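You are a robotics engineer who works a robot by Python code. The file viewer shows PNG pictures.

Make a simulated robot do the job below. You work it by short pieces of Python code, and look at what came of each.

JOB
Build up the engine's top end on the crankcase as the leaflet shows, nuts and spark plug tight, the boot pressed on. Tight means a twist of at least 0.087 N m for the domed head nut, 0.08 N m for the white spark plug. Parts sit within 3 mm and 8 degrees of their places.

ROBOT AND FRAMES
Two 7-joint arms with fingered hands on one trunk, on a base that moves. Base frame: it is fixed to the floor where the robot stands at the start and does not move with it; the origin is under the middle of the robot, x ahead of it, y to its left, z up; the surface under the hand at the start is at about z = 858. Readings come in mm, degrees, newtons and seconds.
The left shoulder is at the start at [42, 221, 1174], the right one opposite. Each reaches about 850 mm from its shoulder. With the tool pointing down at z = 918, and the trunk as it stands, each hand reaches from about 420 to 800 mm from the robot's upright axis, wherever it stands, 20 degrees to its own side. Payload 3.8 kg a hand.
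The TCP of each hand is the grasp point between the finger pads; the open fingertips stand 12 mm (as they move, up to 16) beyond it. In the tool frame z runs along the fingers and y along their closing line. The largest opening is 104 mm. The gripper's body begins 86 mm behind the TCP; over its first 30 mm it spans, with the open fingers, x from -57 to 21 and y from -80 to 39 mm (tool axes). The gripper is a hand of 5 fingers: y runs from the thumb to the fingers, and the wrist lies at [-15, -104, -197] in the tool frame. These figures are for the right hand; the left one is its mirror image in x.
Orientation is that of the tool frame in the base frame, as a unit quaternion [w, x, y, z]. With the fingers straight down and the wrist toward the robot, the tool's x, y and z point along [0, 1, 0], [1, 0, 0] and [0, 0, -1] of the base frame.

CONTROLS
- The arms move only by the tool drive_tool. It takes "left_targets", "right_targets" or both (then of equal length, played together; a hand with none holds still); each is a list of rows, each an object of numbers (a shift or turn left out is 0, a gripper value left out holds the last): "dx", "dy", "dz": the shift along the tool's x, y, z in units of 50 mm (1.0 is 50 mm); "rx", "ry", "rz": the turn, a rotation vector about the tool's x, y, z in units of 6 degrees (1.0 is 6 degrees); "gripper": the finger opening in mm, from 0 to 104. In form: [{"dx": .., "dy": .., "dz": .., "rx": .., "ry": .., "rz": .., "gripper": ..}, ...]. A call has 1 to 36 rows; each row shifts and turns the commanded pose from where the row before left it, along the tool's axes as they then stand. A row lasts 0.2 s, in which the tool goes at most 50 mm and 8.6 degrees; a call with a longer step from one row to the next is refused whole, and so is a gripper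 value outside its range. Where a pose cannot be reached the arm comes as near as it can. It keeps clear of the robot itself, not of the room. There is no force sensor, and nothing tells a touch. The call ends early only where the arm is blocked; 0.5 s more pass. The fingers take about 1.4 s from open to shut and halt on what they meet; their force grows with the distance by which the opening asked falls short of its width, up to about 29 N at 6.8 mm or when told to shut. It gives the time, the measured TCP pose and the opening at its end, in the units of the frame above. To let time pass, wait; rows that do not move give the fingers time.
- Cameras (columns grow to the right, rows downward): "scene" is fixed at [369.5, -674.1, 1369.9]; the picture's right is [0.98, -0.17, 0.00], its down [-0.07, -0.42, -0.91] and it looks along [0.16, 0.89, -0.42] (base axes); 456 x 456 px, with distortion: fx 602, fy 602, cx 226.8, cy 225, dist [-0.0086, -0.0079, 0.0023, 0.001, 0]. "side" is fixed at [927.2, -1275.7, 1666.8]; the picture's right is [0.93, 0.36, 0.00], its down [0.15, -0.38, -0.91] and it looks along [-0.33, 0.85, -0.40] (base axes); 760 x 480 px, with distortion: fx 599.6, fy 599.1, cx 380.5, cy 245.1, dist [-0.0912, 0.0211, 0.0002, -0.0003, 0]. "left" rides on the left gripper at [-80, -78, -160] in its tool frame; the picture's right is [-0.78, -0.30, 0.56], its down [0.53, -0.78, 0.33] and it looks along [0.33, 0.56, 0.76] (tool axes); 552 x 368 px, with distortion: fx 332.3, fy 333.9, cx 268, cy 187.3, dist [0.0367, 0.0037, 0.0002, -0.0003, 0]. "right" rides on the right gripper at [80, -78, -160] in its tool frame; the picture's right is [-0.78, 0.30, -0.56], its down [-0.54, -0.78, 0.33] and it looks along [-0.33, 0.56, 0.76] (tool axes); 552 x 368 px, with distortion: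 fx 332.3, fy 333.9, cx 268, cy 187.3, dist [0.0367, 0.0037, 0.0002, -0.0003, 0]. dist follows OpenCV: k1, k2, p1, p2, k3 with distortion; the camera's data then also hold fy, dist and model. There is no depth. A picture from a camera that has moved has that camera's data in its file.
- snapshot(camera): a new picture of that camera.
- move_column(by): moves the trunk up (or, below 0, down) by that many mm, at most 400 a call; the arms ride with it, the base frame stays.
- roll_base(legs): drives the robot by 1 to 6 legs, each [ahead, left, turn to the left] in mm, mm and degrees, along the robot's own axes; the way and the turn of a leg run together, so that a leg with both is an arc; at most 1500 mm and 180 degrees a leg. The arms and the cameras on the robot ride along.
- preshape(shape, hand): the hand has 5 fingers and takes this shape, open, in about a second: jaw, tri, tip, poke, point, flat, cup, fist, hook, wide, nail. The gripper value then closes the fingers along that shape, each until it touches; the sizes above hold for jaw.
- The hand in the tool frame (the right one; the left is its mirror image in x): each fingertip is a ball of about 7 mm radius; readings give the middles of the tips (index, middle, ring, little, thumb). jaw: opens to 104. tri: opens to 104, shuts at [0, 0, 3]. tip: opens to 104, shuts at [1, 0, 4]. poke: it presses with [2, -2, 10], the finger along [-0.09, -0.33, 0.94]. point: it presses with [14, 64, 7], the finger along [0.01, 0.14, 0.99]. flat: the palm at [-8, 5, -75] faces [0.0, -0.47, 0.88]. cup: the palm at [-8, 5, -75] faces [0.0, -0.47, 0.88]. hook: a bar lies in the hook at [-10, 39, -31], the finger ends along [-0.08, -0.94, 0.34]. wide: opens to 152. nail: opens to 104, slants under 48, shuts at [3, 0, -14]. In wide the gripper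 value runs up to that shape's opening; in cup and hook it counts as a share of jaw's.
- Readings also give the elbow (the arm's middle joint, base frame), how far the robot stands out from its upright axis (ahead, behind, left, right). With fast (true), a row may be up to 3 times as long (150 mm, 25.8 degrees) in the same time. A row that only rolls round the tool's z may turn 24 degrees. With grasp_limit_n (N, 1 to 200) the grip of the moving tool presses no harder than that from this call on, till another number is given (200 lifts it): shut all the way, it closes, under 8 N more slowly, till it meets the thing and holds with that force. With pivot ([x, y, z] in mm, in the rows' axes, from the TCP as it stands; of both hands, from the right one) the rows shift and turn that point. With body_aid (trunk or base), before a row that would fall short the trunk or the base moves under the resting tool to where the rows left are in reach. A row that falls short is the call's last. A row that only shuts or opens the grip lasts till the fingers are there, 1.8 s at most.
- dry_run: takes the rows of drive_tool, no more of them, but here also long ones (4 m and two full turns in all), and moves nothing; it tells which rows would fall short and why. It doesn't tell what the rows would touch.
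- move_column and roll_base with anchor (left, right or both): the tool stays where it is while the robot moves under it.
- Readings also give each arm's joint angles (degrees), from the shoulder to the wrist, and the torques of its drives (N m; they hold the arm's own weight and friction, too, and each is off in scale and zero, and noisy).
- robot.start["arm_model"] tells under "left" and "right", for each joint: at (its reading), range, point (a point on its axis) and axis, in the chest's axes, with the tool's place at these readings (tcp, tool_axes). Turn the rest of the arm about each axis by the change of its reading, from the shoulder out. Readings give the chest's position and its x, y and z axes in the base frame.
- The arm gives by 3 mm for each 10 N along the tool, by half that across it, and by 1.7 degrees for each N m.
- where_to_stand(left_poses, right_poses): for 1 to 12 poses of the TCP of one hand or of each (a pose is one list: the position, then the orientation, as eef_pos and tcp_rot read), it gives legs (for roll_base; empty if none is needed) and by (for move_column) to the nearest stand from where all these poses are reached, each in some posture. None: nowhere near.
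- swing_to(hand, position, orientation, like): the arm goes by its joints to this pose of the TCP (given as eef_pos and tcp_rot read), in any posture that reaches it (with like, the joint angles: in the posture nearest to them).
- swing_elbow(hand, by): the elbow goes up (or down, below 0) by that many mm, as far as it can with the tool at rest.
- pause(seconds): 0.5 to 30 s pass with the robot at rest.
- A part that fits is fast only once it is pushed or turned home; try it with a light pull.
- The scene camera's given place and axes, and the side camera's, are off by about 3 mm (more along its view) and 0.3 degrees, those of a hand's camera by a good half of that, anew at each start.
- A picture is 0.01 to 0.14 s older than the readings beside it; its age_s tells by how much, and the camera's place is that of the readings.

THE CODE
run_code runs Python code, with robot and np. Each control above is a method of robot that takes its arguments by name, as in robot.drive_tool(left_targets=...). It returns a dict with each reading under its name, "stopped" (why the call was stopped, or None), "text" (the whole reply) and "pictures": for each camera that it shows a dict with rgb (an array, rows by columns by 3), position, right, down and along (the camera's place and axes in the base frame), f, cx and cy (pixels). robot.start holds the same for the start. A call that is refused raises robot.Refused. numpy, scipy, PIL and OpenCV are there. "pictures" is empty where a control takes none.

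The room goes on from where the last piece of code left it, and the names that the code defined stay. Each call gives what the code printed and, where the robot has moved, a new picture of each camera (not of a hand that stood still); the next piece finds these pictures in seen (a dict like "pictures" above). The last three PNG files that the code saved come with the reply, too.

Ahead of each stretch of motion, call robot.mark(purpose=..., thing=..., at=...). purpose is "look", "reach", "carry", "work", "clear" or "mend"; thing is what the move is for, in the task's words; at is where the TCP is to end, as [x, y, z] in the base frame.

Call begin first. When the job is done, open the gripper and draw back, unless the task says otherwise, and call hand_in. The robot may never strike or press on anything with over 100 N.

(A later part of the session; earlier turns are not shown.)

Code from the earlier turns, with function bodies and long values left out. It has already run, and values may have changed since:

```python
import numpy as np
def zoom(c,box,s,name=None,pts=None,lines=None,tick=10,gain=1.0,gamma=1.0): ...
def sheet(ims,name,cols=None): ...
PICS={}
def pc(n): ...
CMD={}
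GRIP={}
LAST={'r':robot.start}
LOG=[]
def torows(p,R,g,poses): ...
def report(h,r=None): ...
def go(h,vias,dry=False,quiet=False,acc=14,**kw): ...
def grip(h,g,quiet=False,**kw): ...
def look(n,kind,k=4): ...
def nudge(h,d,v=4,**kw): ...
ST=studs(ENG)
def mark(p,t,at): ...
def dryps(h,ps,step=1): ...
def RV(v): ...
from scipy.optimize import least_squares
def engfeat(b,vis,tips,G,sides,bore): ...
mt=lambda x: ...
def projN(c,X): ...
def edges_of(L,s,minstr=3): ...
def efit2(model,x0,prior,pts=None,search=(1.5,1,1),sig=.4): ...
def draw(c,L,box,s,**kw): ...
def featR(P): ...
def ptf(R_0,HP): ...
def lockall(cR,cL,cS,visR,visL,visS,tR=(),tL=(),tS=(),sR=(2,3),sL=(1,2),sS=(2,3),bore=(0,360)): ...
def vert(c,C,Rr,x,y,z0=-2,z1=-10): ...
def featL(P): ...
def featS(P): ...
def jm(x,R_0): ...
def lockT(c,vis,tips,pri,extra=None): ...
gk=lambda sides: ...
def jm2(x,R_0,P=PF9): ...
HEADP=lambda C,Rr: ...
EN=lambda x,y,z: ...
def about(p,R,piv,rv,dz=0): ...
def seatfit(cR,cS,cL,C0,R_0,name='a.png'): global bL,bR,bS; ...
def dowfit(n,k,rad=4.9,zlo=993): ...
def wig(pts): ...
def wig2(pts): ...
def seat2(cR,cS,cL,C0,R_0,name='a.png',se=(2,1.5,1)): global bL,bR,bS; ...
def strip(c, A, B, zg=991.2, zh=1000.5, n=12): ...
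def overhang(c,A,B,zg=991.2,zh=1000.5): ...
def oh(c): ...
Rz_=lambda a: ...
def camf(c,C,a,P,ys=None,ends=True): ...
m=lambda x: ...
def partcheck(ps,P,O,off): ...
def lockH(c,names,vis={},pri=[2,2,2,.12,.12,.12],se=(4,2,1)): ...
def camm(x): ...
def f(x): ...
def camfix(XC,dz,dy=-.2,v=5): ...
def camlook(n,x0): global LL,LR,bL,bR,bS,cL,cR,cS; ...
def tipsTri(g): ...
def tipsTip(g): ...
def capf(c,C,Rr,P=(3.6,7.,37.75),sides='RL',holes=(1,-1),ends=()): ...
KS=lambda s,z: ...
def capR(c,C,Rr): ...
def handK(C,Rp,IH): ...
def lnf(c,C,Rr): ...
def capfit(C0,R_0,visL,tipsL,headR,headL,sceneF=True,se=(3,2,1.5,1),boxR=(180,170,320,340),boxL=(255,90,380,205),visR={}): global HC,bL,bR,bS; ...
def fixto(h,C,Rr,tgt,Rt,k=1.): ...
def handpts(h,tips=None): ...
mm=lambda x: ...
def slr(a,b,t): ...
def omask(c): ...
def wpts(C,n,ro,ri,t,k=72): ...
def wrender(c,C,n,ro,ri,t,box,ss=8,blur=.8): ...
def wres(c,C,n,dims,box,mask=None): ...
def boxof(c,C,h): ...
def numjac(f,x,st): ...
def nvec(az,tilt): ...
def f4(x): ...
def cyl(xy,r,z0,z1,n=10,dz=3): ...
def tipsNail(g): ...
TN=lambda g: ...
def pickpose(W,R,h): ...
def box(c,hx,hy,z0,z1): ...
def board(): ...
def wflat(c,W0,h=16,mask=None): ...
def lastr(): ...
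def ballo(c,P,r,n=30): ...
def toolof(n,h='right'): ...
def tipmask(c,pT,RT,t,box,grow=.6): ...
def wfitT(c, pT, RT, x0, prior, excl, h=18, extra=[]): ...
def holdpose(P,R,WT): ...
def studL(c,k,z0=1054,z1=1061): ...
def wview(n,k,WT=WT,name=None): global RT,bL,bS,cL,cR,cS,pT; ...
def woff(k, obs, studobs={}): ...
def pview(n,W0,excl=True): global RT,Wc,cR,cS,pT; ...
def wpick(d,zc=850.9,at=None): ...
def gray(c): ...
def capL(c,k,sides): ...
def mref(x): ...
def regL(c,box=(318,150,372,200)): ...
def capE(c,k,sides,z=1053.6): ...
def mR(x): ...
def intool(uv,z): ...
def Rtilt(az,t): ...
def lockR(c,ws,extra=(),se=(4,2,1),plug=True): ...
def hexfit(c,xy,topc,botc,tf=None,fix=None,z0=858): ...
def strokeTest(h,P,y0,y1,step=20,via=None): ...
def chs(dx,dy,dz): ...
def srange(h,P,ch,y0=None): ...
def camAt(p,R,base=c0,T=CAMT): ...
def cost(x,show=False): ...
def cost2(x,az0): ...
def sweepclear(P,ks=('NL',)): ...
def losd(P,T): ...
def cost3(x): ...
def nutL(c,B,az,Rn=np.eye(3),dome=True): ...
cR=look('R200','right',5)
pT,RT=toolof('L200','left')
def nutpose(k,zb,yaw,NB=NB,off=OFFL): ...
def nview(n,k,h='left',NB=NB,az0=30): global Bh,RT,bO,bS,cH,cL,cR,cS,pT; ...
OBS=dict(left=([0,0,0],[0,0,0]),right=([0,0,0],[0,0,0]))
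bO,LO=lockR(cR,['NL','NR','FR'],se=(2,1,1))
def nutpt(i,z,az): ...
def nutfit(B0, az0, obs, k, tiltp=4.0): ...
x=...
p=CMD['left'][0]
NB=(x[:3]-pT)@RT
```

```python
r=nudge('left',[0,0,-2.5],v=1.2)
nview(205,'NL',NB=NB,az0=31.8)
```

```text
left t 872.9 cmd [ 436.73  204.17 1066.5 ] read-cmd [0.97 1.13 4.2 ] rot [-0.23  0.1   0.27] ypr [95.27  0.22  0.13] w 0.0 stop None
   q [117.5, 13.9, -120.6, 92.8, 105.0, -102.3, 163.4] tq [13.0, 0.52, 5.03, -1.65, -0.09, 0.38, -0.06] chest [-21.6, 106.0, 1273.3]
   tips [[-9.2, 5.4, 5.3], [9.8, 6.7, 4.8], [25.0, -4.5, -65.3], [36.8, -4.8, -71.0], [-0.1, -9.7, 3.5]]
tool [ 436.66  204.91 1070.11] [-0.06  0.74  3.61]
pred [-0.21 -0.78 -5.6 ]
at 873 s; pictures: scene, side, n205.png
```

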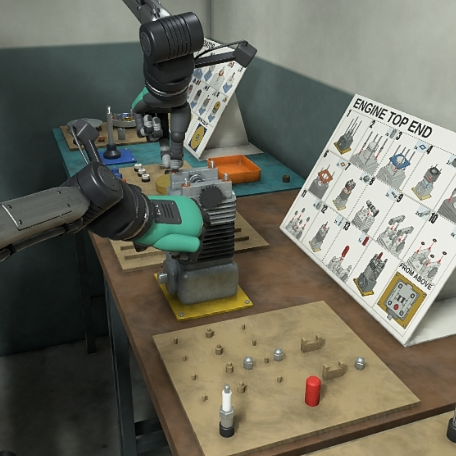

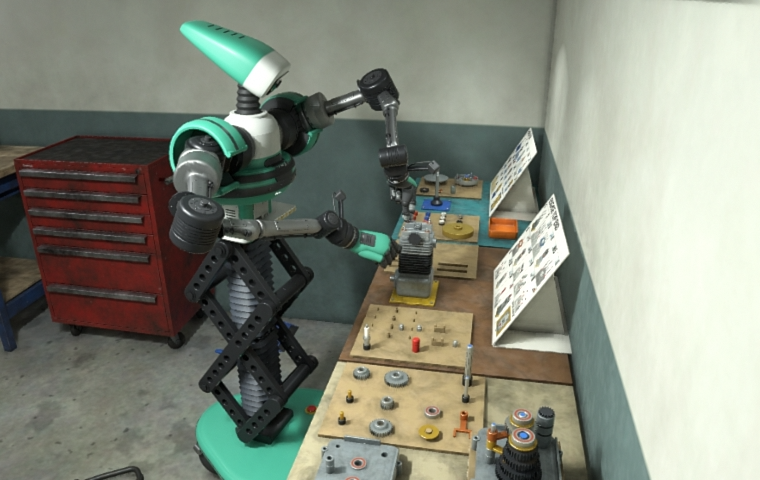

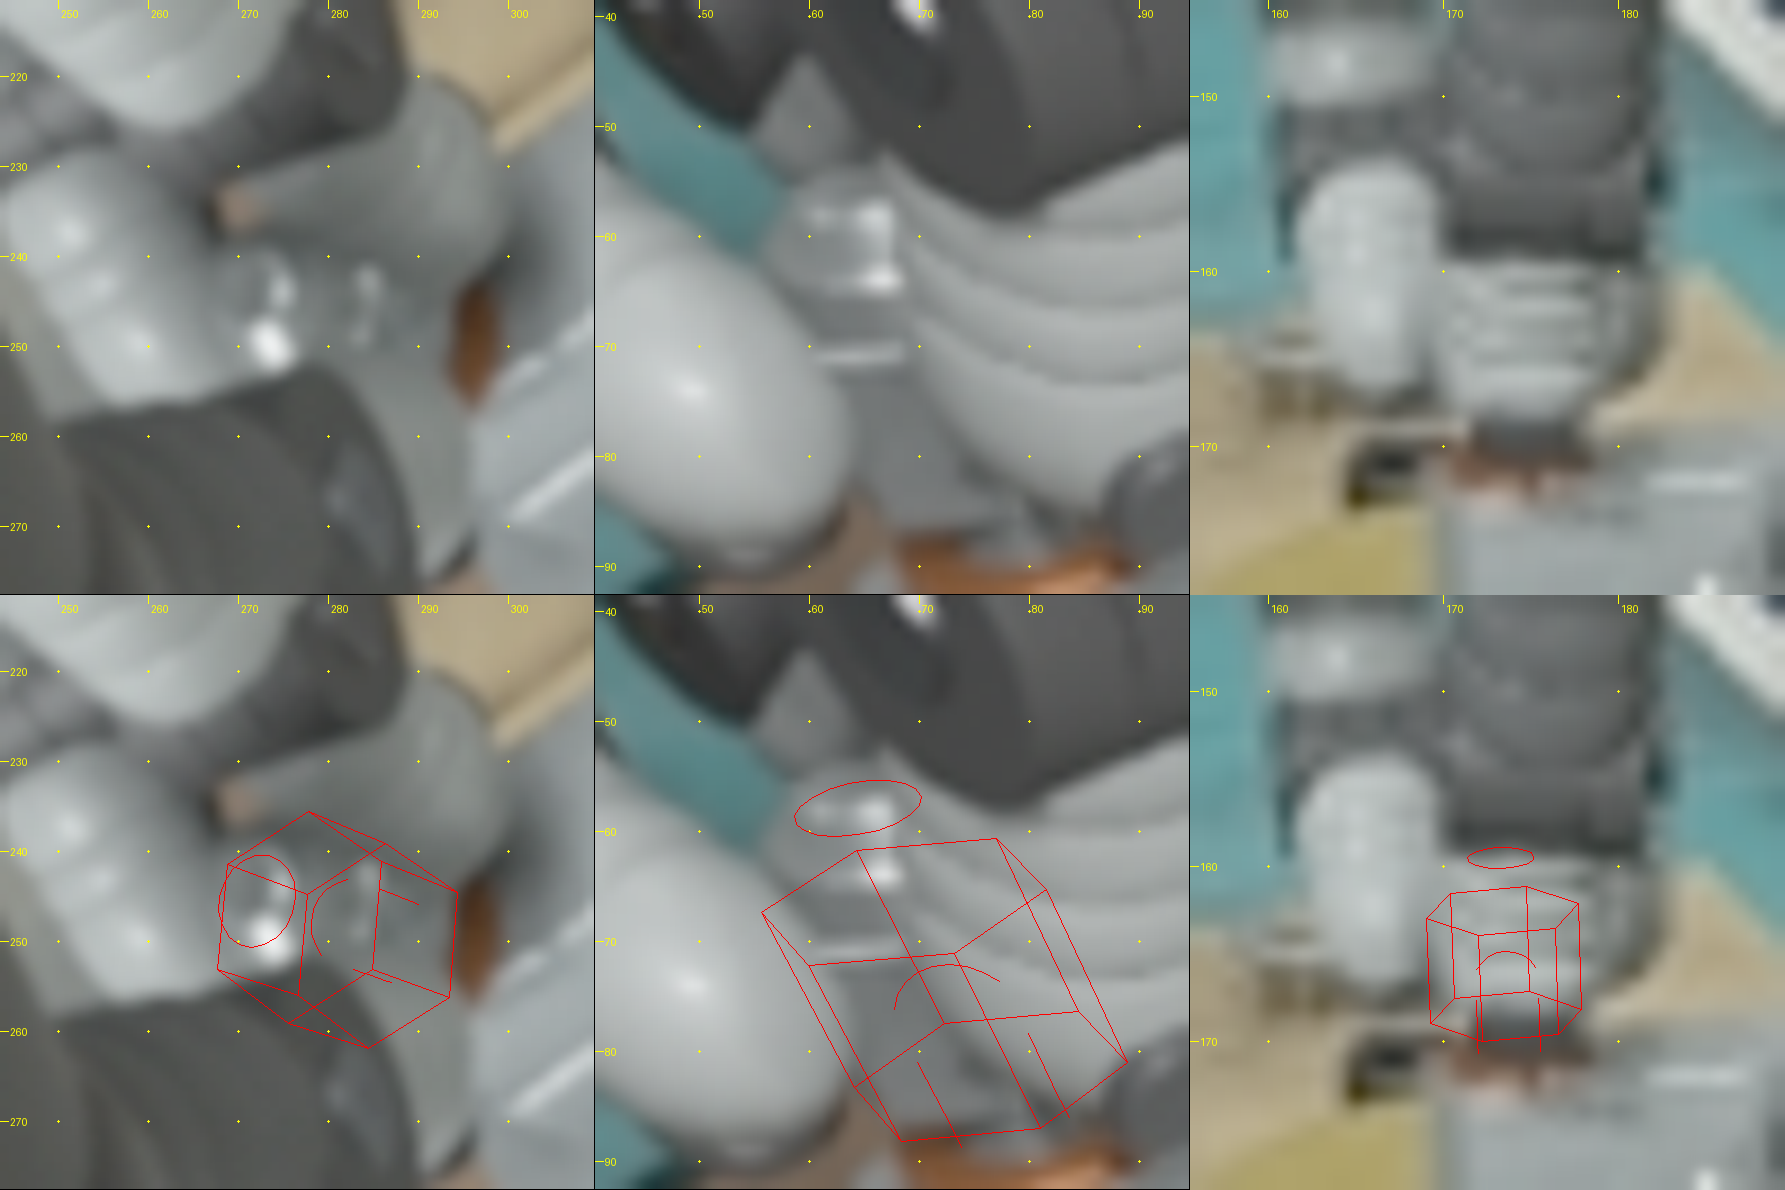

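```python
def rollps(h,total,step=15,d0=(0,0,0),d1=(0,0,0),g0=None,g1=None):
    # clockwise (from above) for total>0; shifts d0/d1 are spread over the first/last two 8-degree rows
    p,R=CMD[h]; g=GRIP[h] if g0 is None else g0; sg=np.sign(total); T=abs(total); mid=T-26; n=int(np.ceil(mid/step-1e-9)); st=[5,8]+[mid/n]*n+[8,5]
    ps=[]; a=0; p=p.copy()
    for i,s in enumerate(st):
        a+=s
        if i<2: p=p+np.array(d0,float)/2
        if i>=len(st)-2: p=p+np.array(d1,float)/2
        ps.append((p.copy(),RV([0,0,-sg*a])@R,g if (g1 is None or i<len(st)-2) else g1))
    return ps
def play(h,ps,quiet=False,**kw):
    rows=torows(*CMD[h],GRIP[h],ps)
    for w in rows:
        for k in('dx','dy','dz','rx','ry'):
            if abs(w.get(k,0))<2e-4: w[k]=0.
    r=robot.drive_tool(**{h+'_targets':rows},**kw); LAST['r']=r
    CMD[h]=(ps[-1][0].copy(),ps[-1][1].copy()); GRIP[h]=ps[-1][2]; LOG.append((h,CMD[h],GRIP[h],{a:b for a,b in r.items() if a!='pictures'}))
    if not quiet: report(h)
    if r['stopped'] or 'short' in r['text']: print('!!',r['text'][:500])
    return r
ps=rollps('left',300,13,d0=(1.0,.1,.8),d1=(0,0,0)); print(len(ps),dryps('left',ps).split('\n')[0])
mark('work','domed head nut',[*ST['NL'],1067])
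r=play('left',ps); print(r["left joints allow a turn about the tool's z of"])
nview(206,'NL',NB=NB,az0=31.8)
```

```text
26 every row is in reach
left t 878.5 cmd [ 437.73  204.27 1067.3 ] read-cmd [0.57 1.13 0.7 ] rot [-0.38  0.17  0.5 ] ypr [155.5    0.01   0.41] w 0.0 stop None
   q [100.1, 17.7, -104.4, 71.4, 119.4, -113.7, -150.1] tq [15.77, -0.08, 5.25, -0.28, 0.51, 0.14, -0.16] chest [-21.1, 106.9, 1277.7]
   tips [[-9.6, 5.9, 4.4], [9.8, 6.7, 4.8], [25.0, -4.5, -65.3], [36.8, -4.8, -71.0], [-0.1, -9.7, 3.5]]
[20.0, -330.0]
tool [ 437.8   205.62 1069.05] [0.07 1.35 1.75]
pred [ 0.87  1.1  -6.67]
at 878 s; pictures: scene, left, side, n206.png
```

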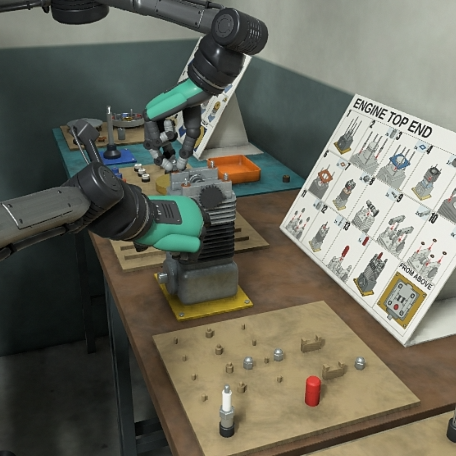

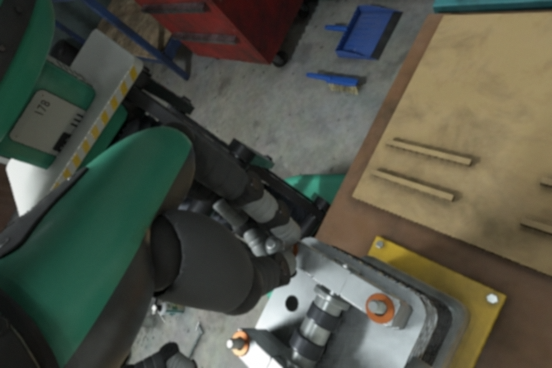

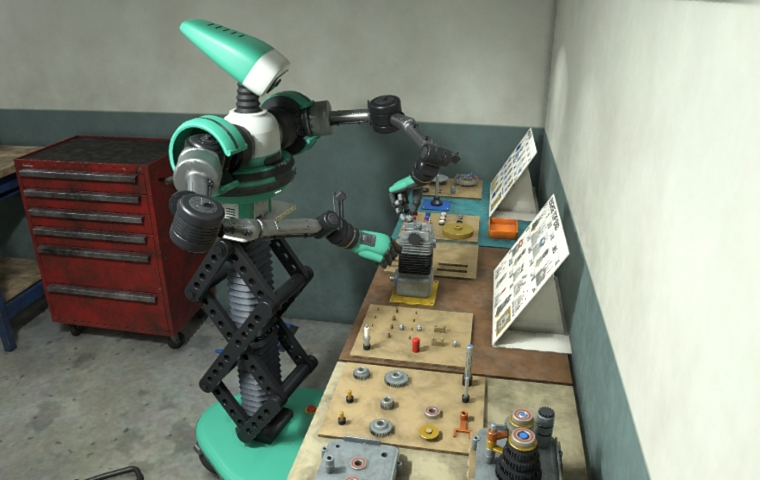

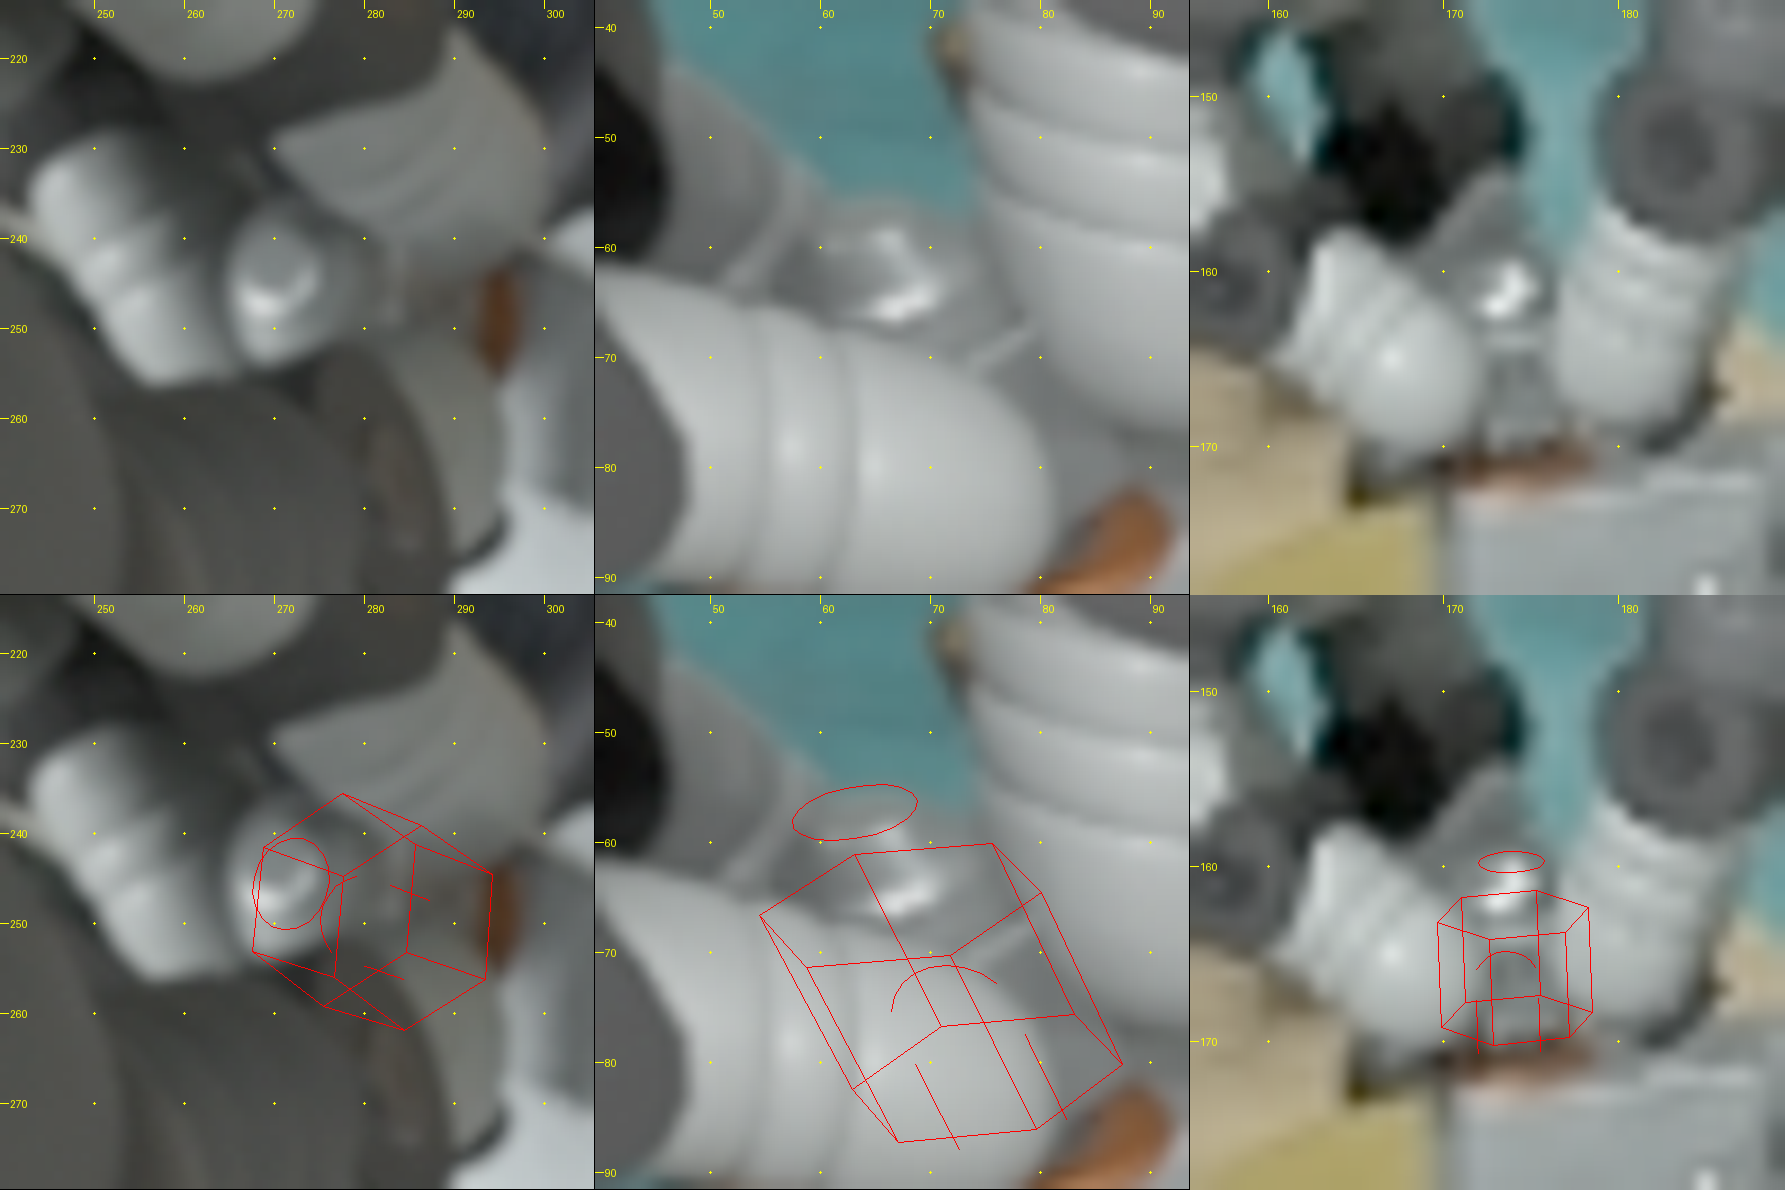

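```python
r=grip('left',20,quiet=True)
cRa=look('R207','right',5); cLa=look('L207','left',4)
ps=rollps('left',-300,23); r=play('left',ps)
nview(208,'NL',NB=NB,az0=31.8)
M=np.array([*ST['NL'],1064.]); sheet([draw(c,[],tuple(boxof(c,M,30)),11,gamma=.65) for c in(cRa,cR,cLa)],'a.png',3)
```

```text
left t 884.1 cmd [ 437.73  204.27 1067.3 ] read-cmd [0.87 0.33 1.7 ] rot [-0.34 -0.13  0.16] ypr [95.16  0.35 -0.1 ] w 20.5 stop None
   q [115.9, 14.7, -119.2, 93.0, 103.3, -103.2, 163.8] tq [14.53, 1.18, 5.04, -1.37, -0.09, -0.66, 0.0] chest [-20.2, 107.3, 1276.3]
   tips [[-8.7, 16.7, 4.5], [8.8, 18.4, 4.0], [24.6, -7.0, -55.1], [35.6, -8.9, -61.6], [0.2, -17.8, 3.0]]
tool [ 438.62  205.5  1068.09] [0.9  1.23 0.79]
pred [ 1.78 -0.2  -7.62]
at 884 s; pictures: scene, left, side, n208.png, a.png
```

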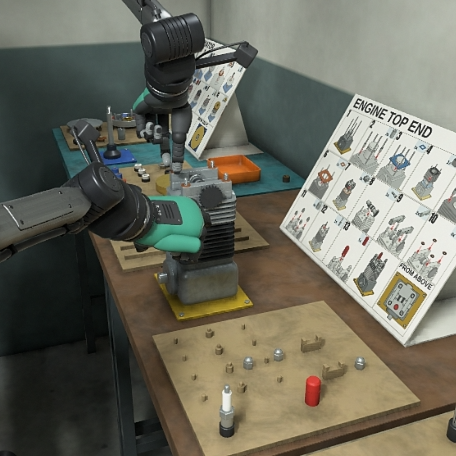

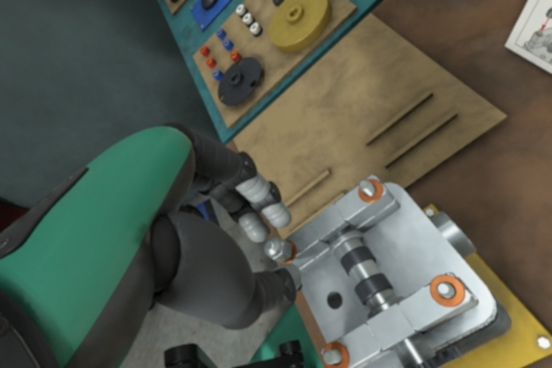

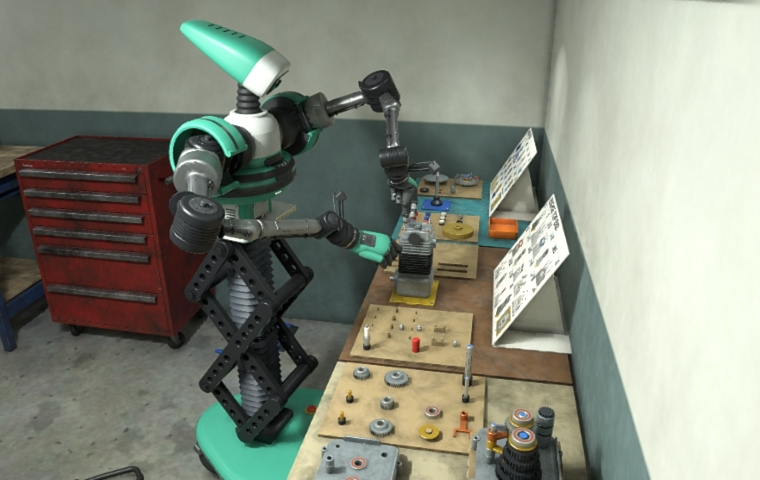

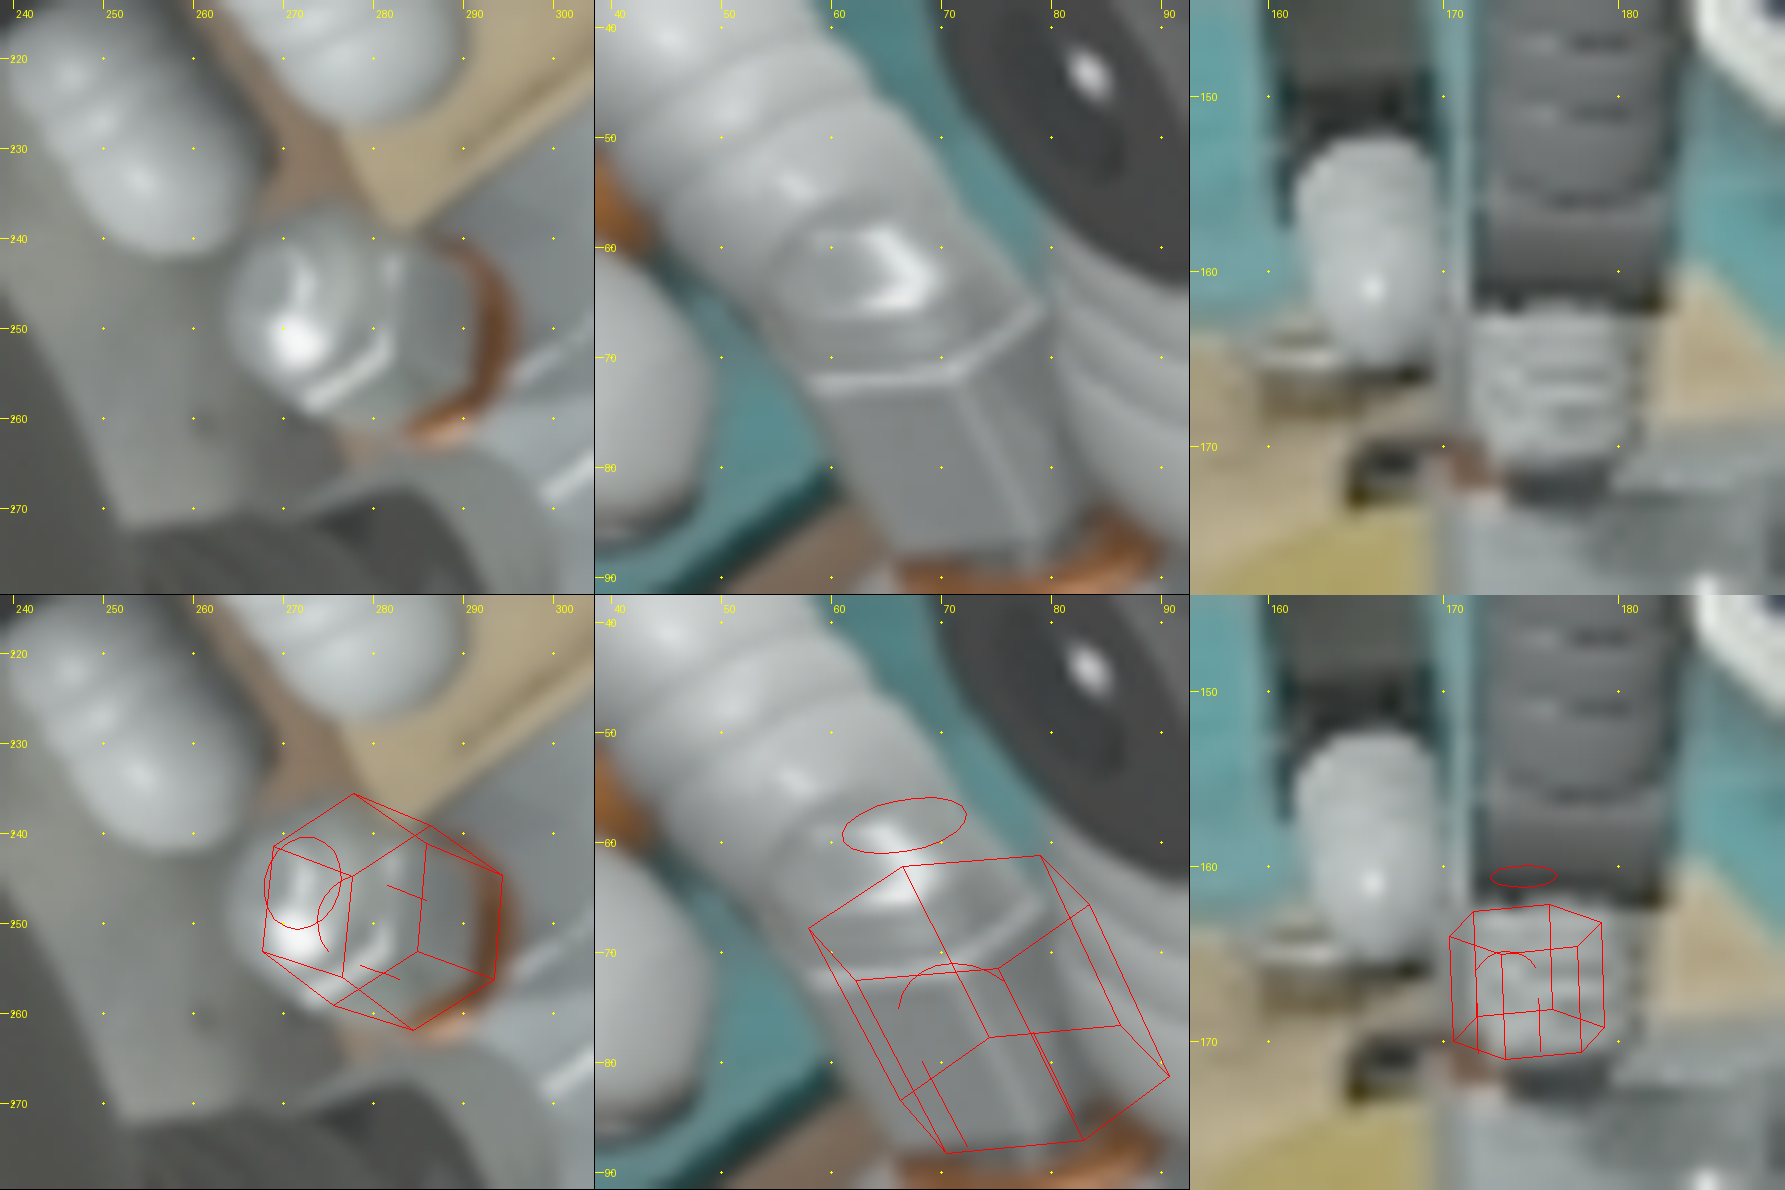

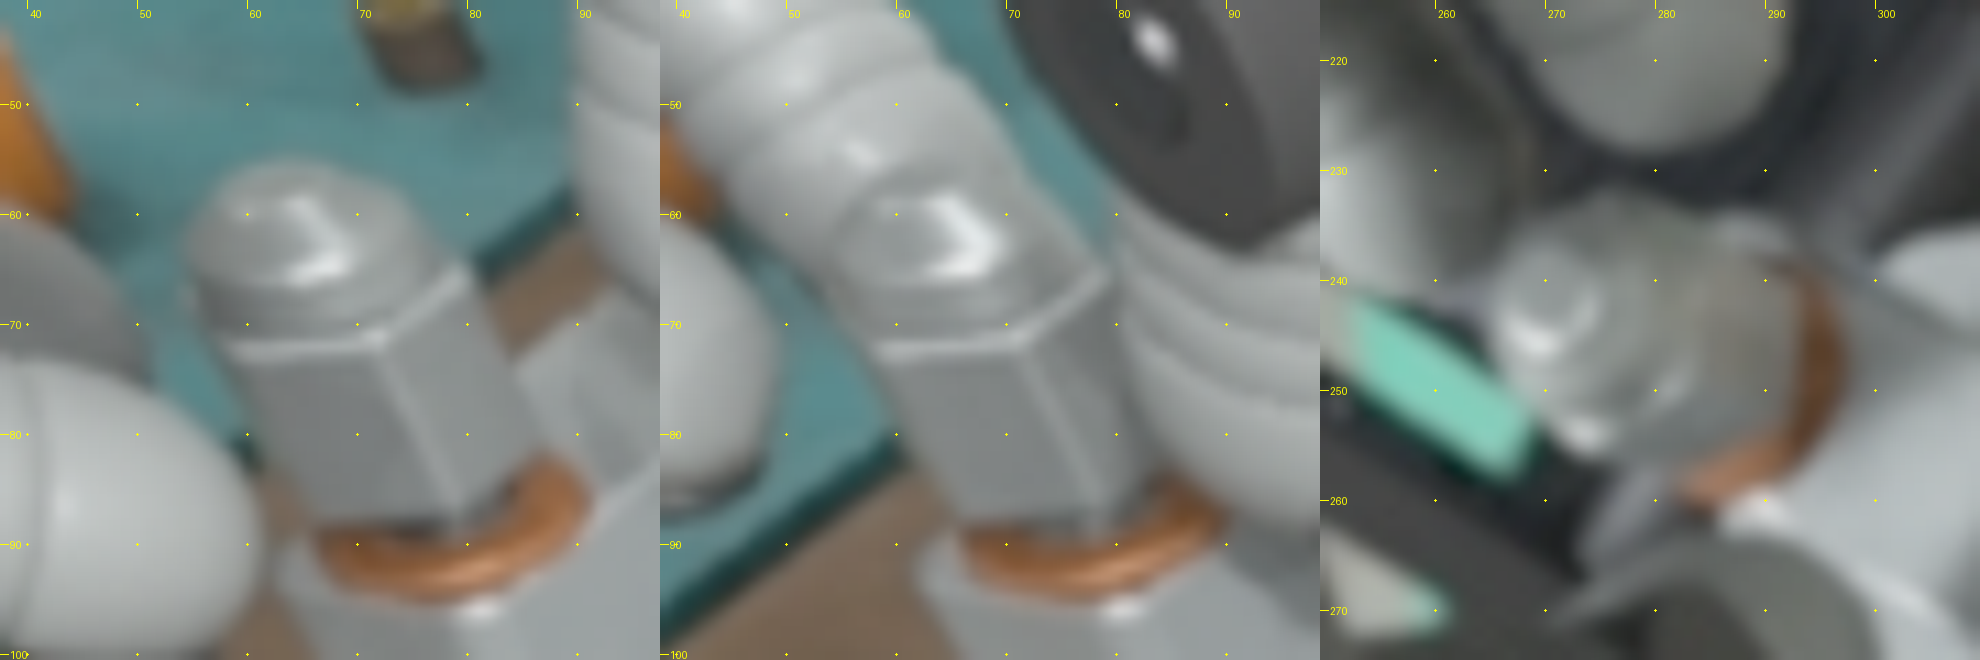

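```python
from scipy.ndimage import map_coordinates,gaussian_filter
def reg(cref,c,box):
    a=gray(cref)[box[1]:box[3],box[0]:box[2]]; G=gray(c); yy,xx=np.mgrid[box[1]:box[3],box[0]:box[2]].astype(float); hp=lambda z:z-gaussian_filter(z,4); A=hp(a)
    f=lambda x:(hp(map_coordinates(G,[yy+x[1],xx+x[0]],order=3))*x[2]-A).ravel()
    return least_squares(f,[0,0,1],loss='soft_l1',f_scale=2,jac=lambda x:numjac(f,x,[.05,.05,.01])).x[:2]
REF=pc('R197'); bREF,_=lockR(REF,['NL','FL','FR','NR'],se=(4,2,1,1)); BOX=(70,100,112,135)
def nutz(n,top,bot,k='NL',az0=127):
    s_=reg(REF,pc(n),BOX); x=nutfit(np.array([*ST[k],1058.]),az0,[(bREF,np.array(q)-s_,9.8) for q in top]+[(bREF,np.array(q)-s_,0) for q in bot],k,tiltp=.5) if False else None
    def f(x):
        r=[]
        for pts,z in((top,9.8),(bot,0)):
            U=projN(bREF,np.array([*ST[k],x[0]])+np.array([nutpt(i,z,x[1]) for i in range(6)]))
            for q in pts: d=U-(np.array(q)-s_); r+=list(d[np.argmin(np.hypot(*d.T))])
        return np.array(r)
    s=min((least_squares(f,[1058,a]) for a in(0,20,40)),key=lambda s:s.cost); print(n,'shift',s_.round(2),'z',s.x[0].round(2),'az',(s.x[1]%60).round(1),'res',s.fun.round(1)); return s.x
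nutz('R205',[(59.8,71.5)],[(67.3,86.8)])
nutz('R207',[(58.2,72.7),(72.3,71.5),(79.8,65)],[(66,88.3),(79,87.5),(86.5,81)])
nutz('R208',[(57.7,72.7),(71.3,71.6),(79,65.2)],[(65.7,88.3),(78.3,87.5)])
```

```text
fit [-0.39 -1.07  1.67 -0.05 -0.04  0.05] sd [0.62 0.65 0.66 0.12 0.12 0.12]
 line res [-0.39, -0.36, -0.38, -0.29, 0.01]
R205 shift [1.75 0.64] z 1055.53 az 0.0 res [-0.3 -0.   0.4  0. ]
R207 shift [0.25 0.94] z 1058.69 az 3.4 res [ 0.2 -0.8 -0.9 -0.3  0.7  0.6  0.8 -0.5  0.3 -0.4  1.3  0.3]
R208 shift [-0.32  0.64] z 1058.41 az 2.0 res [ 0.1 -0.7 -0.5 -0.1  1.1  0.7  0.5 -0.4  0.3 -0.2]
at 884 s; pictures: none, as the robot has not moved
```

```python
def cycle(h,tot=300,dz=-.7,n=None,back=True,lim=200,step=22,obs='right',gopen=19):
    r=grip(h,0,quiet=True,grasp_limit_n=lim); t0=r[h+'_fingertips']
    r=play(h,rollps(h,tot,step,d0=(0,0,dz)),quiet=True); t1=r[h+'_fingertips']
    print('shut',t0[0],t0[1],t0[4],'| end',t1[0],t1[1],t1[4],'w',r[h+'_gripper_width'],'off',np.round(np.array(r[h+'_eef_pos'])-CMD[h][0],1),'tq',r[h+'_joint torques'][4:],r['time_s'])
    if n: look('H%d'%n,h,3)
    r=grip(h,gopen,quiet=True)
    if n: look('%s%d'%(obs[0].upper(),n),obs,4)
    if back: r=play(h,rollps(h,-tot,23),quiet=True)
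    return r
cycle('left',n=209); cycle('left',n=210)
M=np.array([*ST['NL'],1064.]); sheet([draw(pc(n),[],tuple(boxof(pc(n),M,30)),8,gamma=.65) for n in('H209','H210','R209','R210')],'a.png',4)
print([reg(REF,pc(n),BOX).round(2) for n in('R209','R210')])
```

```text
shut [-8.9, 6.5, 3.5] [10.1, 6.2, 2.6] [-0.1, -8.5, 1.6] | end [-8.0, 1.6, 2.8] [10.4, -11.0, -4.1] [0.6, 15.7, -6.2] w 0.4 off [2.  2.9 3. ] tq [1.47, 0.29, -0.19] 889.7
shut [-8.7, 6.5, 4.6] [8.0, 9.4, 5.1] [-1.4, -10.1, 2.8] | end [-9.1, 6.4, 4.7] [9.9, -10.2, -4.5] [-0.8, 13.3, -4.9] w 0.0 off [-0.2  2.   1.7] tq [0.13, 0.57, -0.13] 900.9
[array([-0.48, -0.1 ]), array([3.79, 1.33])]
at 906 s; pictures: scene, side, a.png
```

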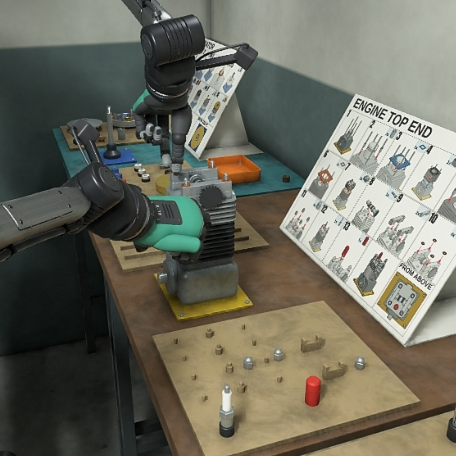

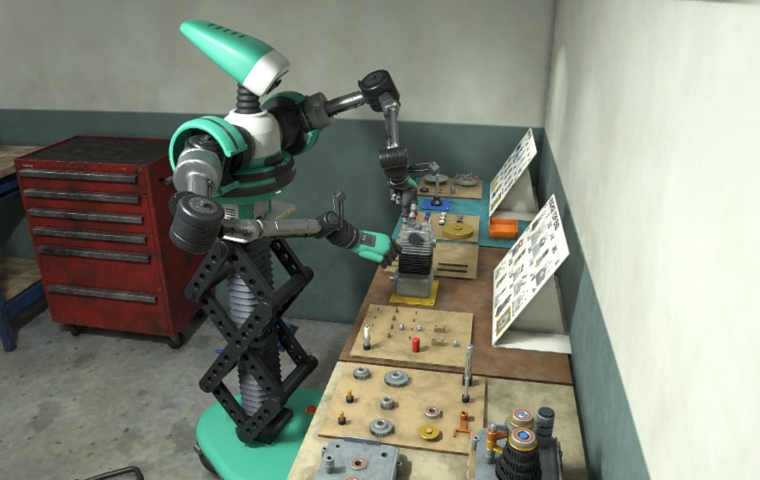

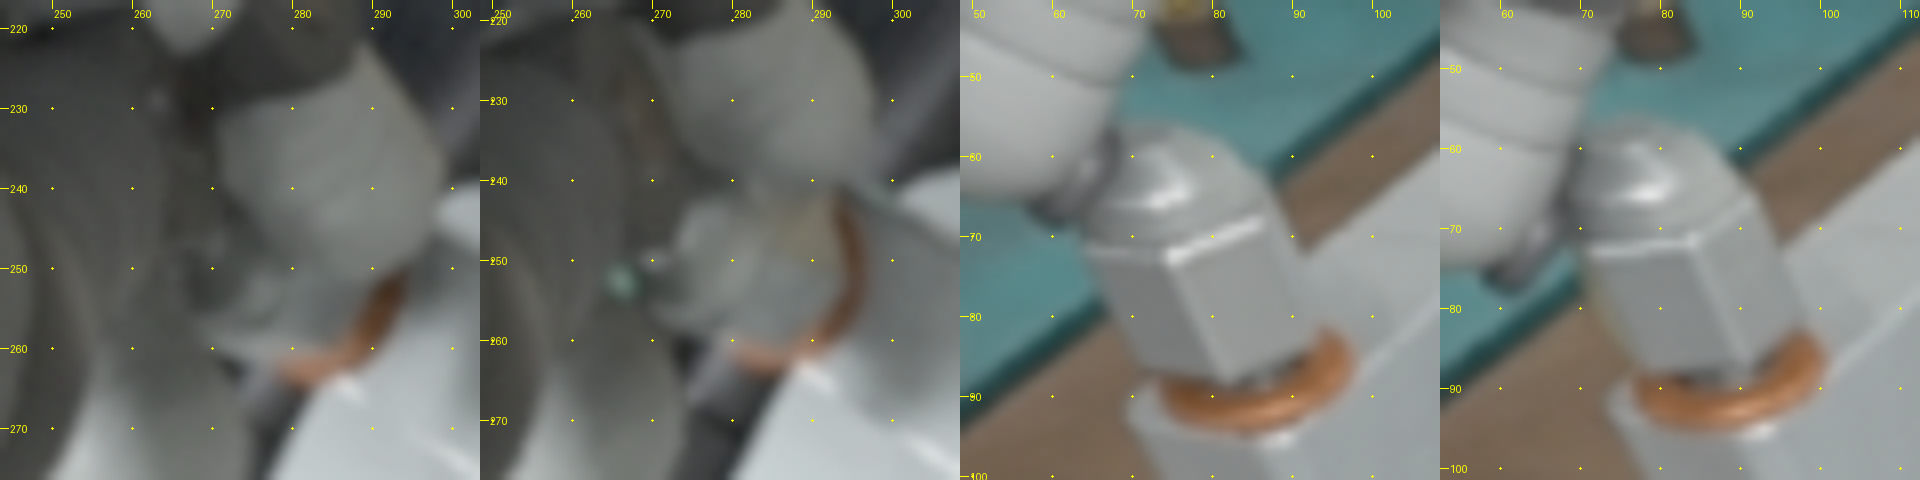

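```python
for l in LOG[-12:]:
    r_=[e for e in l if isinstance(e,dict)][0]; print(r_['time_s'],l[2],r_['right_eef_pos'],r_['right_tcp_rot'],r_['chest position'],r_['robot x, y, heading'],r_['left_eef_pos'],r_['left_fingertips'][4])
cS=look('S211','scene',5); cR=look('R211','right',5); cL=look('L211','left',5)
print('scene shift of engine',reg(pc('S197'),cS,(185,215,240,300)).round(2),reg(pc('S197'),cS,(205,178,238,205)).round(2))
sheet([zoom(pc('R208'),(40,15,250,150),4.5,gamma=.8),zoom(cR,(40,15,250,150),4.5,gamma=.8),zoom(cL,(240,205,320,290),8,gamma=.7)],'a.png',2)
```

```text
872.9 0 [416.5, 75.2, 997.3] [-0.217, 0.6, 0.729, 0.248] [-21.6, 106.0, 1273.3] [-0.7, 108.8, -0.3] [437.7, 205.3, 1070.7] [-0.1, -9.7, 3.5]
878.5 0 [417.0, 75.2, 997.1] [-0.217, 0.6, 0.729, 0.248] [-21.1, 106.9, 1277.7] [-0.7, 108.8, -0.3] [438.3, 205.4, 1068.0] [-0.1, -9.7, 3.5]
880.0 20 [417.7, 75.0, 994.8] [-0.217, 0.6, 0.729, 0.248] [-20.7, 106.5, 1277.7] [-0.7, 108.8, -0.3] [439.2, 204.2, 1068.6] [0.2, -17.8, 3.0]
884.1 20 [417.8, 74.9, 994.7] [-0.218, 0.6, 0.729, 0.247] [-20.2, 107.3, 1276.3] [-0.7, 108.8, -0.3] [438.6, 204.6, 1069.0] [0.2, -17.8, 3.0]
885.6 0 [417.8, 73.8, 996.7] [-0.218, 0.601, 0.728, 0.248] [-19.9, 104.9, 1275.9] [-0.7, 108.7, -0.3] [438.3, 202.5, 1068.4] [-0.1, -8.5, 1.6]
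889.7 0 [418.0, 75.8, 995.5] [-0.217, 0.6, 0.729, 0.247] [-18.9, 108.1, 1273.8] [-0.6, 108.8, -0.3] [439.7, 207.2, 1069.6] [0.6, 15.7, -6.2]
891.8 19 [414.3, 76.2, 997.0] [-0.216, 0.6, 0.729, 0.248] [-24.6, 108.9, 1273.9] [-0.8, 108.9, -0.3] [431.4, 208.7, 1075.0] [-2.0, 1.2, -3.7]
895.7 19 [417.4, 74.0, 996.2] [-0.217, 0.601, 0.728, 0.247] [-19.4, 105.7, 1275.9] [-0.7, 108.8, -0.3] [440.3, 206.3, 1067.6] [0.0, -18.4, 3.0]
896.9 0 [417.4, 74.3, 995.9] [-0.218, 0.6, 0.729, 0.247] [-19.3, 106.0, 1275.9] [-0.7, 108.8, -0.3] [440.1, 206.5, 1067.3] [-1.4, -10.1, 2.8]
900.9 0 [417.3, 75.5, 996.6] [-0.217, 0.6, 0.729, 0.248] [-20.9, 107.3, 1275.0] [-0.6, 108.9, -0.3] [437.5, 206.3, 1067.6] [-0.8, 13.3, -4.9]
902.5 19 [413.7, 78.0, 997.9] [-0.216, 0.6, 0.729, 0.248] [-25.5, 109.3, 1275.3] [-0.9, 109.0, -0.3] [428.6, 210.1, 1071.2] [-2.5, 1.2, -3.7]
906.4 19 [417.9, 75.3, 996.4] [-0.217, 0.6, 0.729, 0.248] [-20.1, 106.8, 1276.9] [-0.7, 108.8, -0.3] [439.3, 204.5, 1066.5] [-0.1, -18.2, 2.8]
scene shift of engine [ 0.07 -0.01] [0.01 0.01]
at 906 s; pictures: a.png
```

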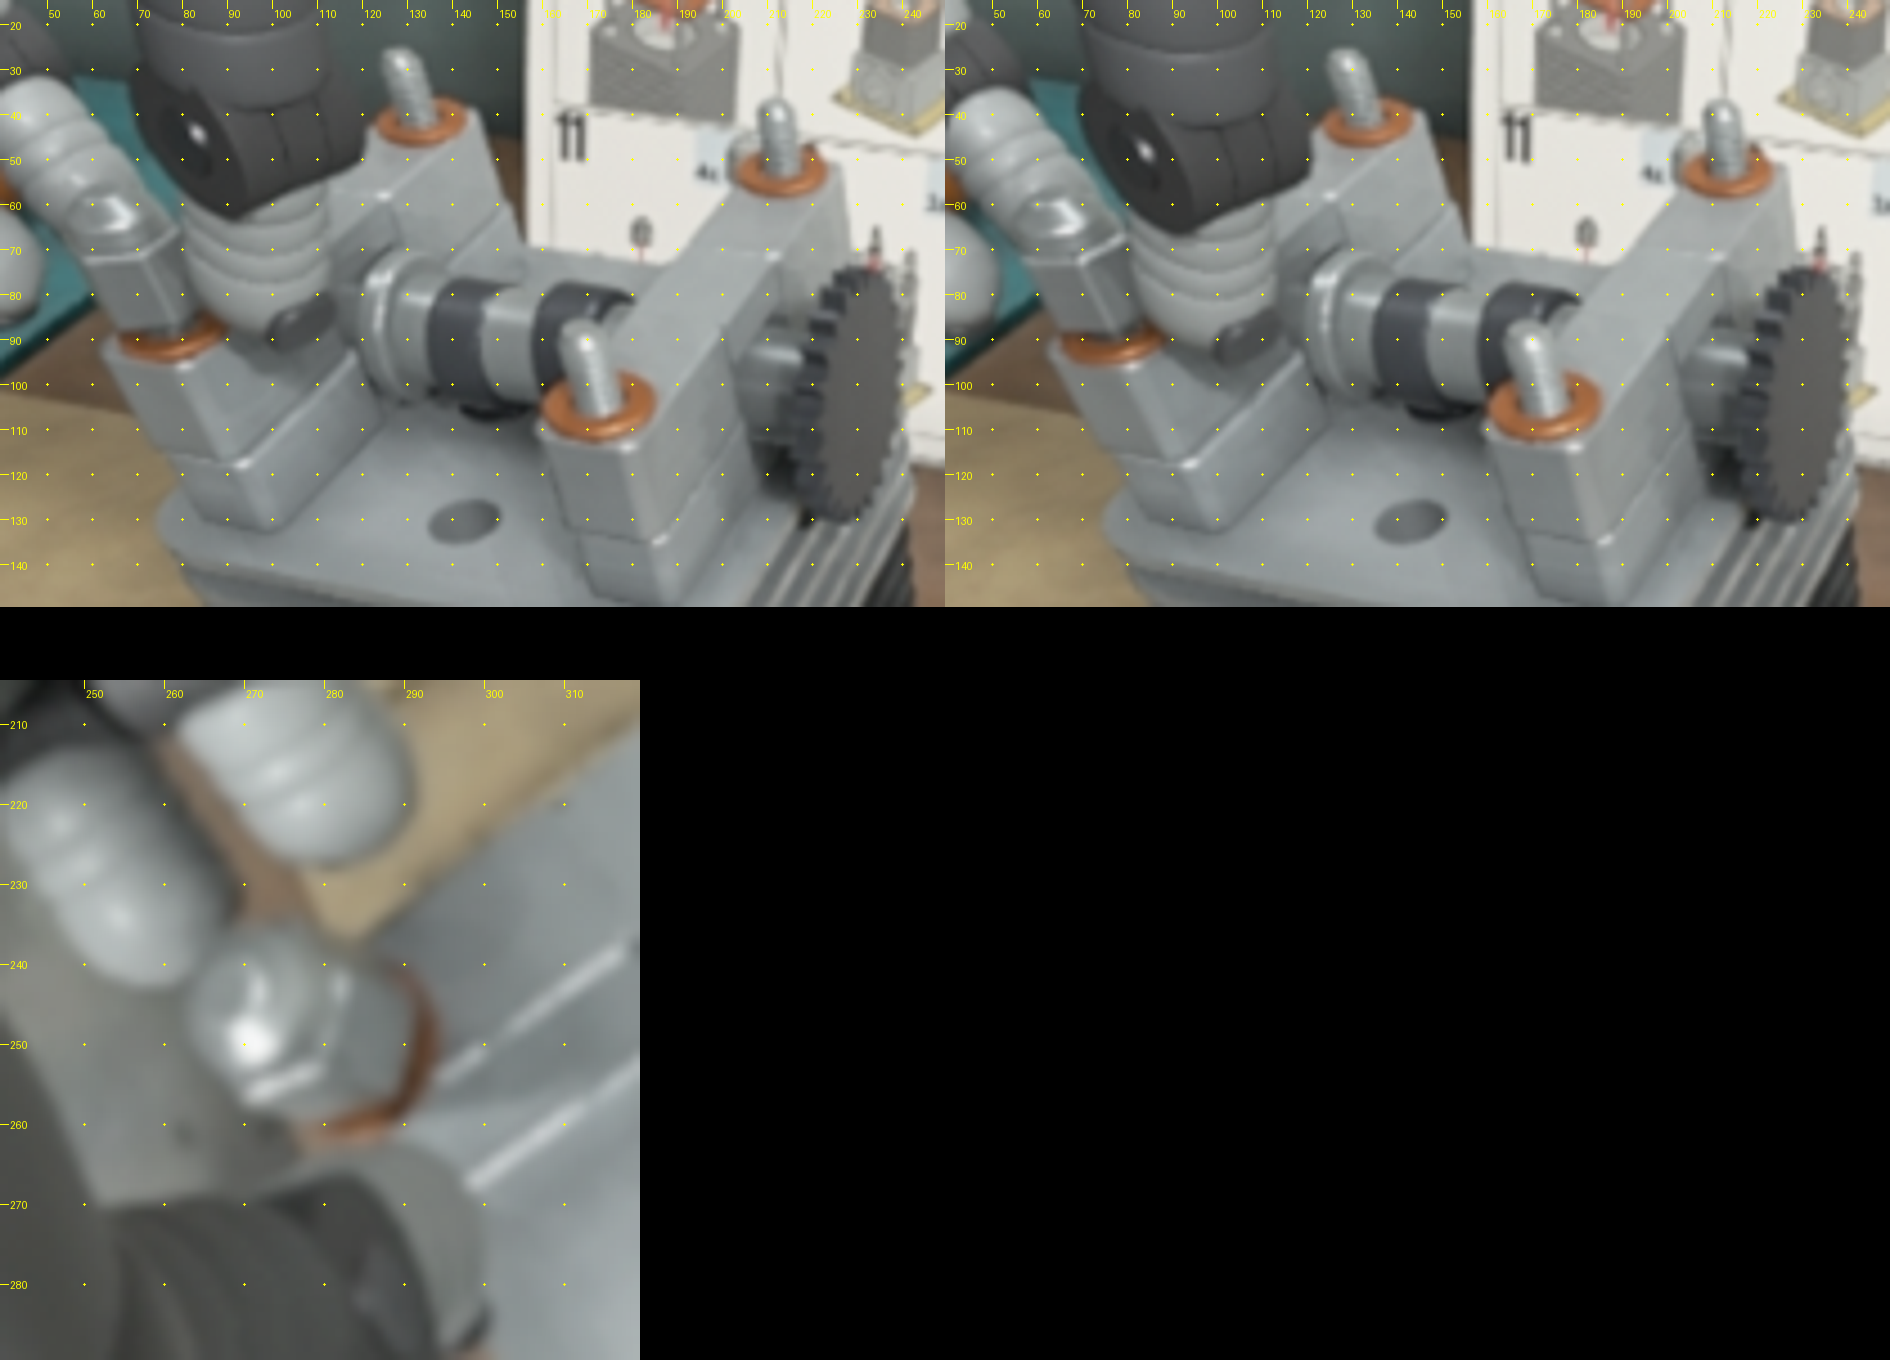

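```python
def cycle(h,tot=300,dz=-.7,n=None,back=True,lim=6,step=18,obs='right',gopen=19):
    r=grip(h,0,quiet=True,grasp_limit_n=lim); t0=r[h+'_fingertips']
    r=play(h,rollps(h,tot,step,d0=(0,0,dz)),quiet=True); t1=r[h+'_fingertips']
    print('shut',t0[0],t0[1],t0[4],'| end',t1[0],t1[1],t1[4],'w',r[h+'_gripper_width'],'off',np.round(np.array(r[h+'_eef_pos'])-CMD[h][0],1),'tq',r[h+'_joint torques'][4:],r['time_s'])
    if n: look('H%d'%n,h,3)
    if t1[4][1]>-5 or min(t1[0][1],t1[1][1])<0: print('FINGERS CROSSED - not opening'); return False
    r=grip(h,gopen,quiet=True)
    if n: look('%s%d'%(obs[0].upper(),n),obs,4)
    if back: r=play(h,rollps(h,-tot,23),quiet=True)
    return True
nutz('R211',[(58,73.3),(70,72.8),(79,66.8)],[(66,88.8),(77.5,88.3)])
mark('work','domed head nut',[*ST['NL'],1066])
ok=cycle('left',n=212,dz=-.6)
M=np.array([*ST['NL'],1064.]); sheet([draw(pc(n),[],tuple(boxof(pc(n),M,30)),10,gamma=.65) for n in('R211','H212','R212') if n in PICS],'a.png',3)
if ok: print(reg(REF,pc('R212'),BOX).round(2))
```

```text
R211 shift [-0.02  0.7 ] z 1057.94 az 55.8 res [-0.4 -0.8  0.  -0.1  1.3  0.6 -0.  -0.5  0.4  0.1]
shut [-9.6, 8.9, 3.9] [8.9, 8.3, 4.1] [0.0, -10.2, 3.2] | end [-8.6, 10.1, 3.8] [8.9, 8.3, 4.1] [1.1, -10.2, 2.7] w 4.4 off [2.  0.7 0.8] tq [0.72, -0.8, -0.04] 912.1
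[0.2  0.89]
at 918 s; pictures: scene, side, a.png
```

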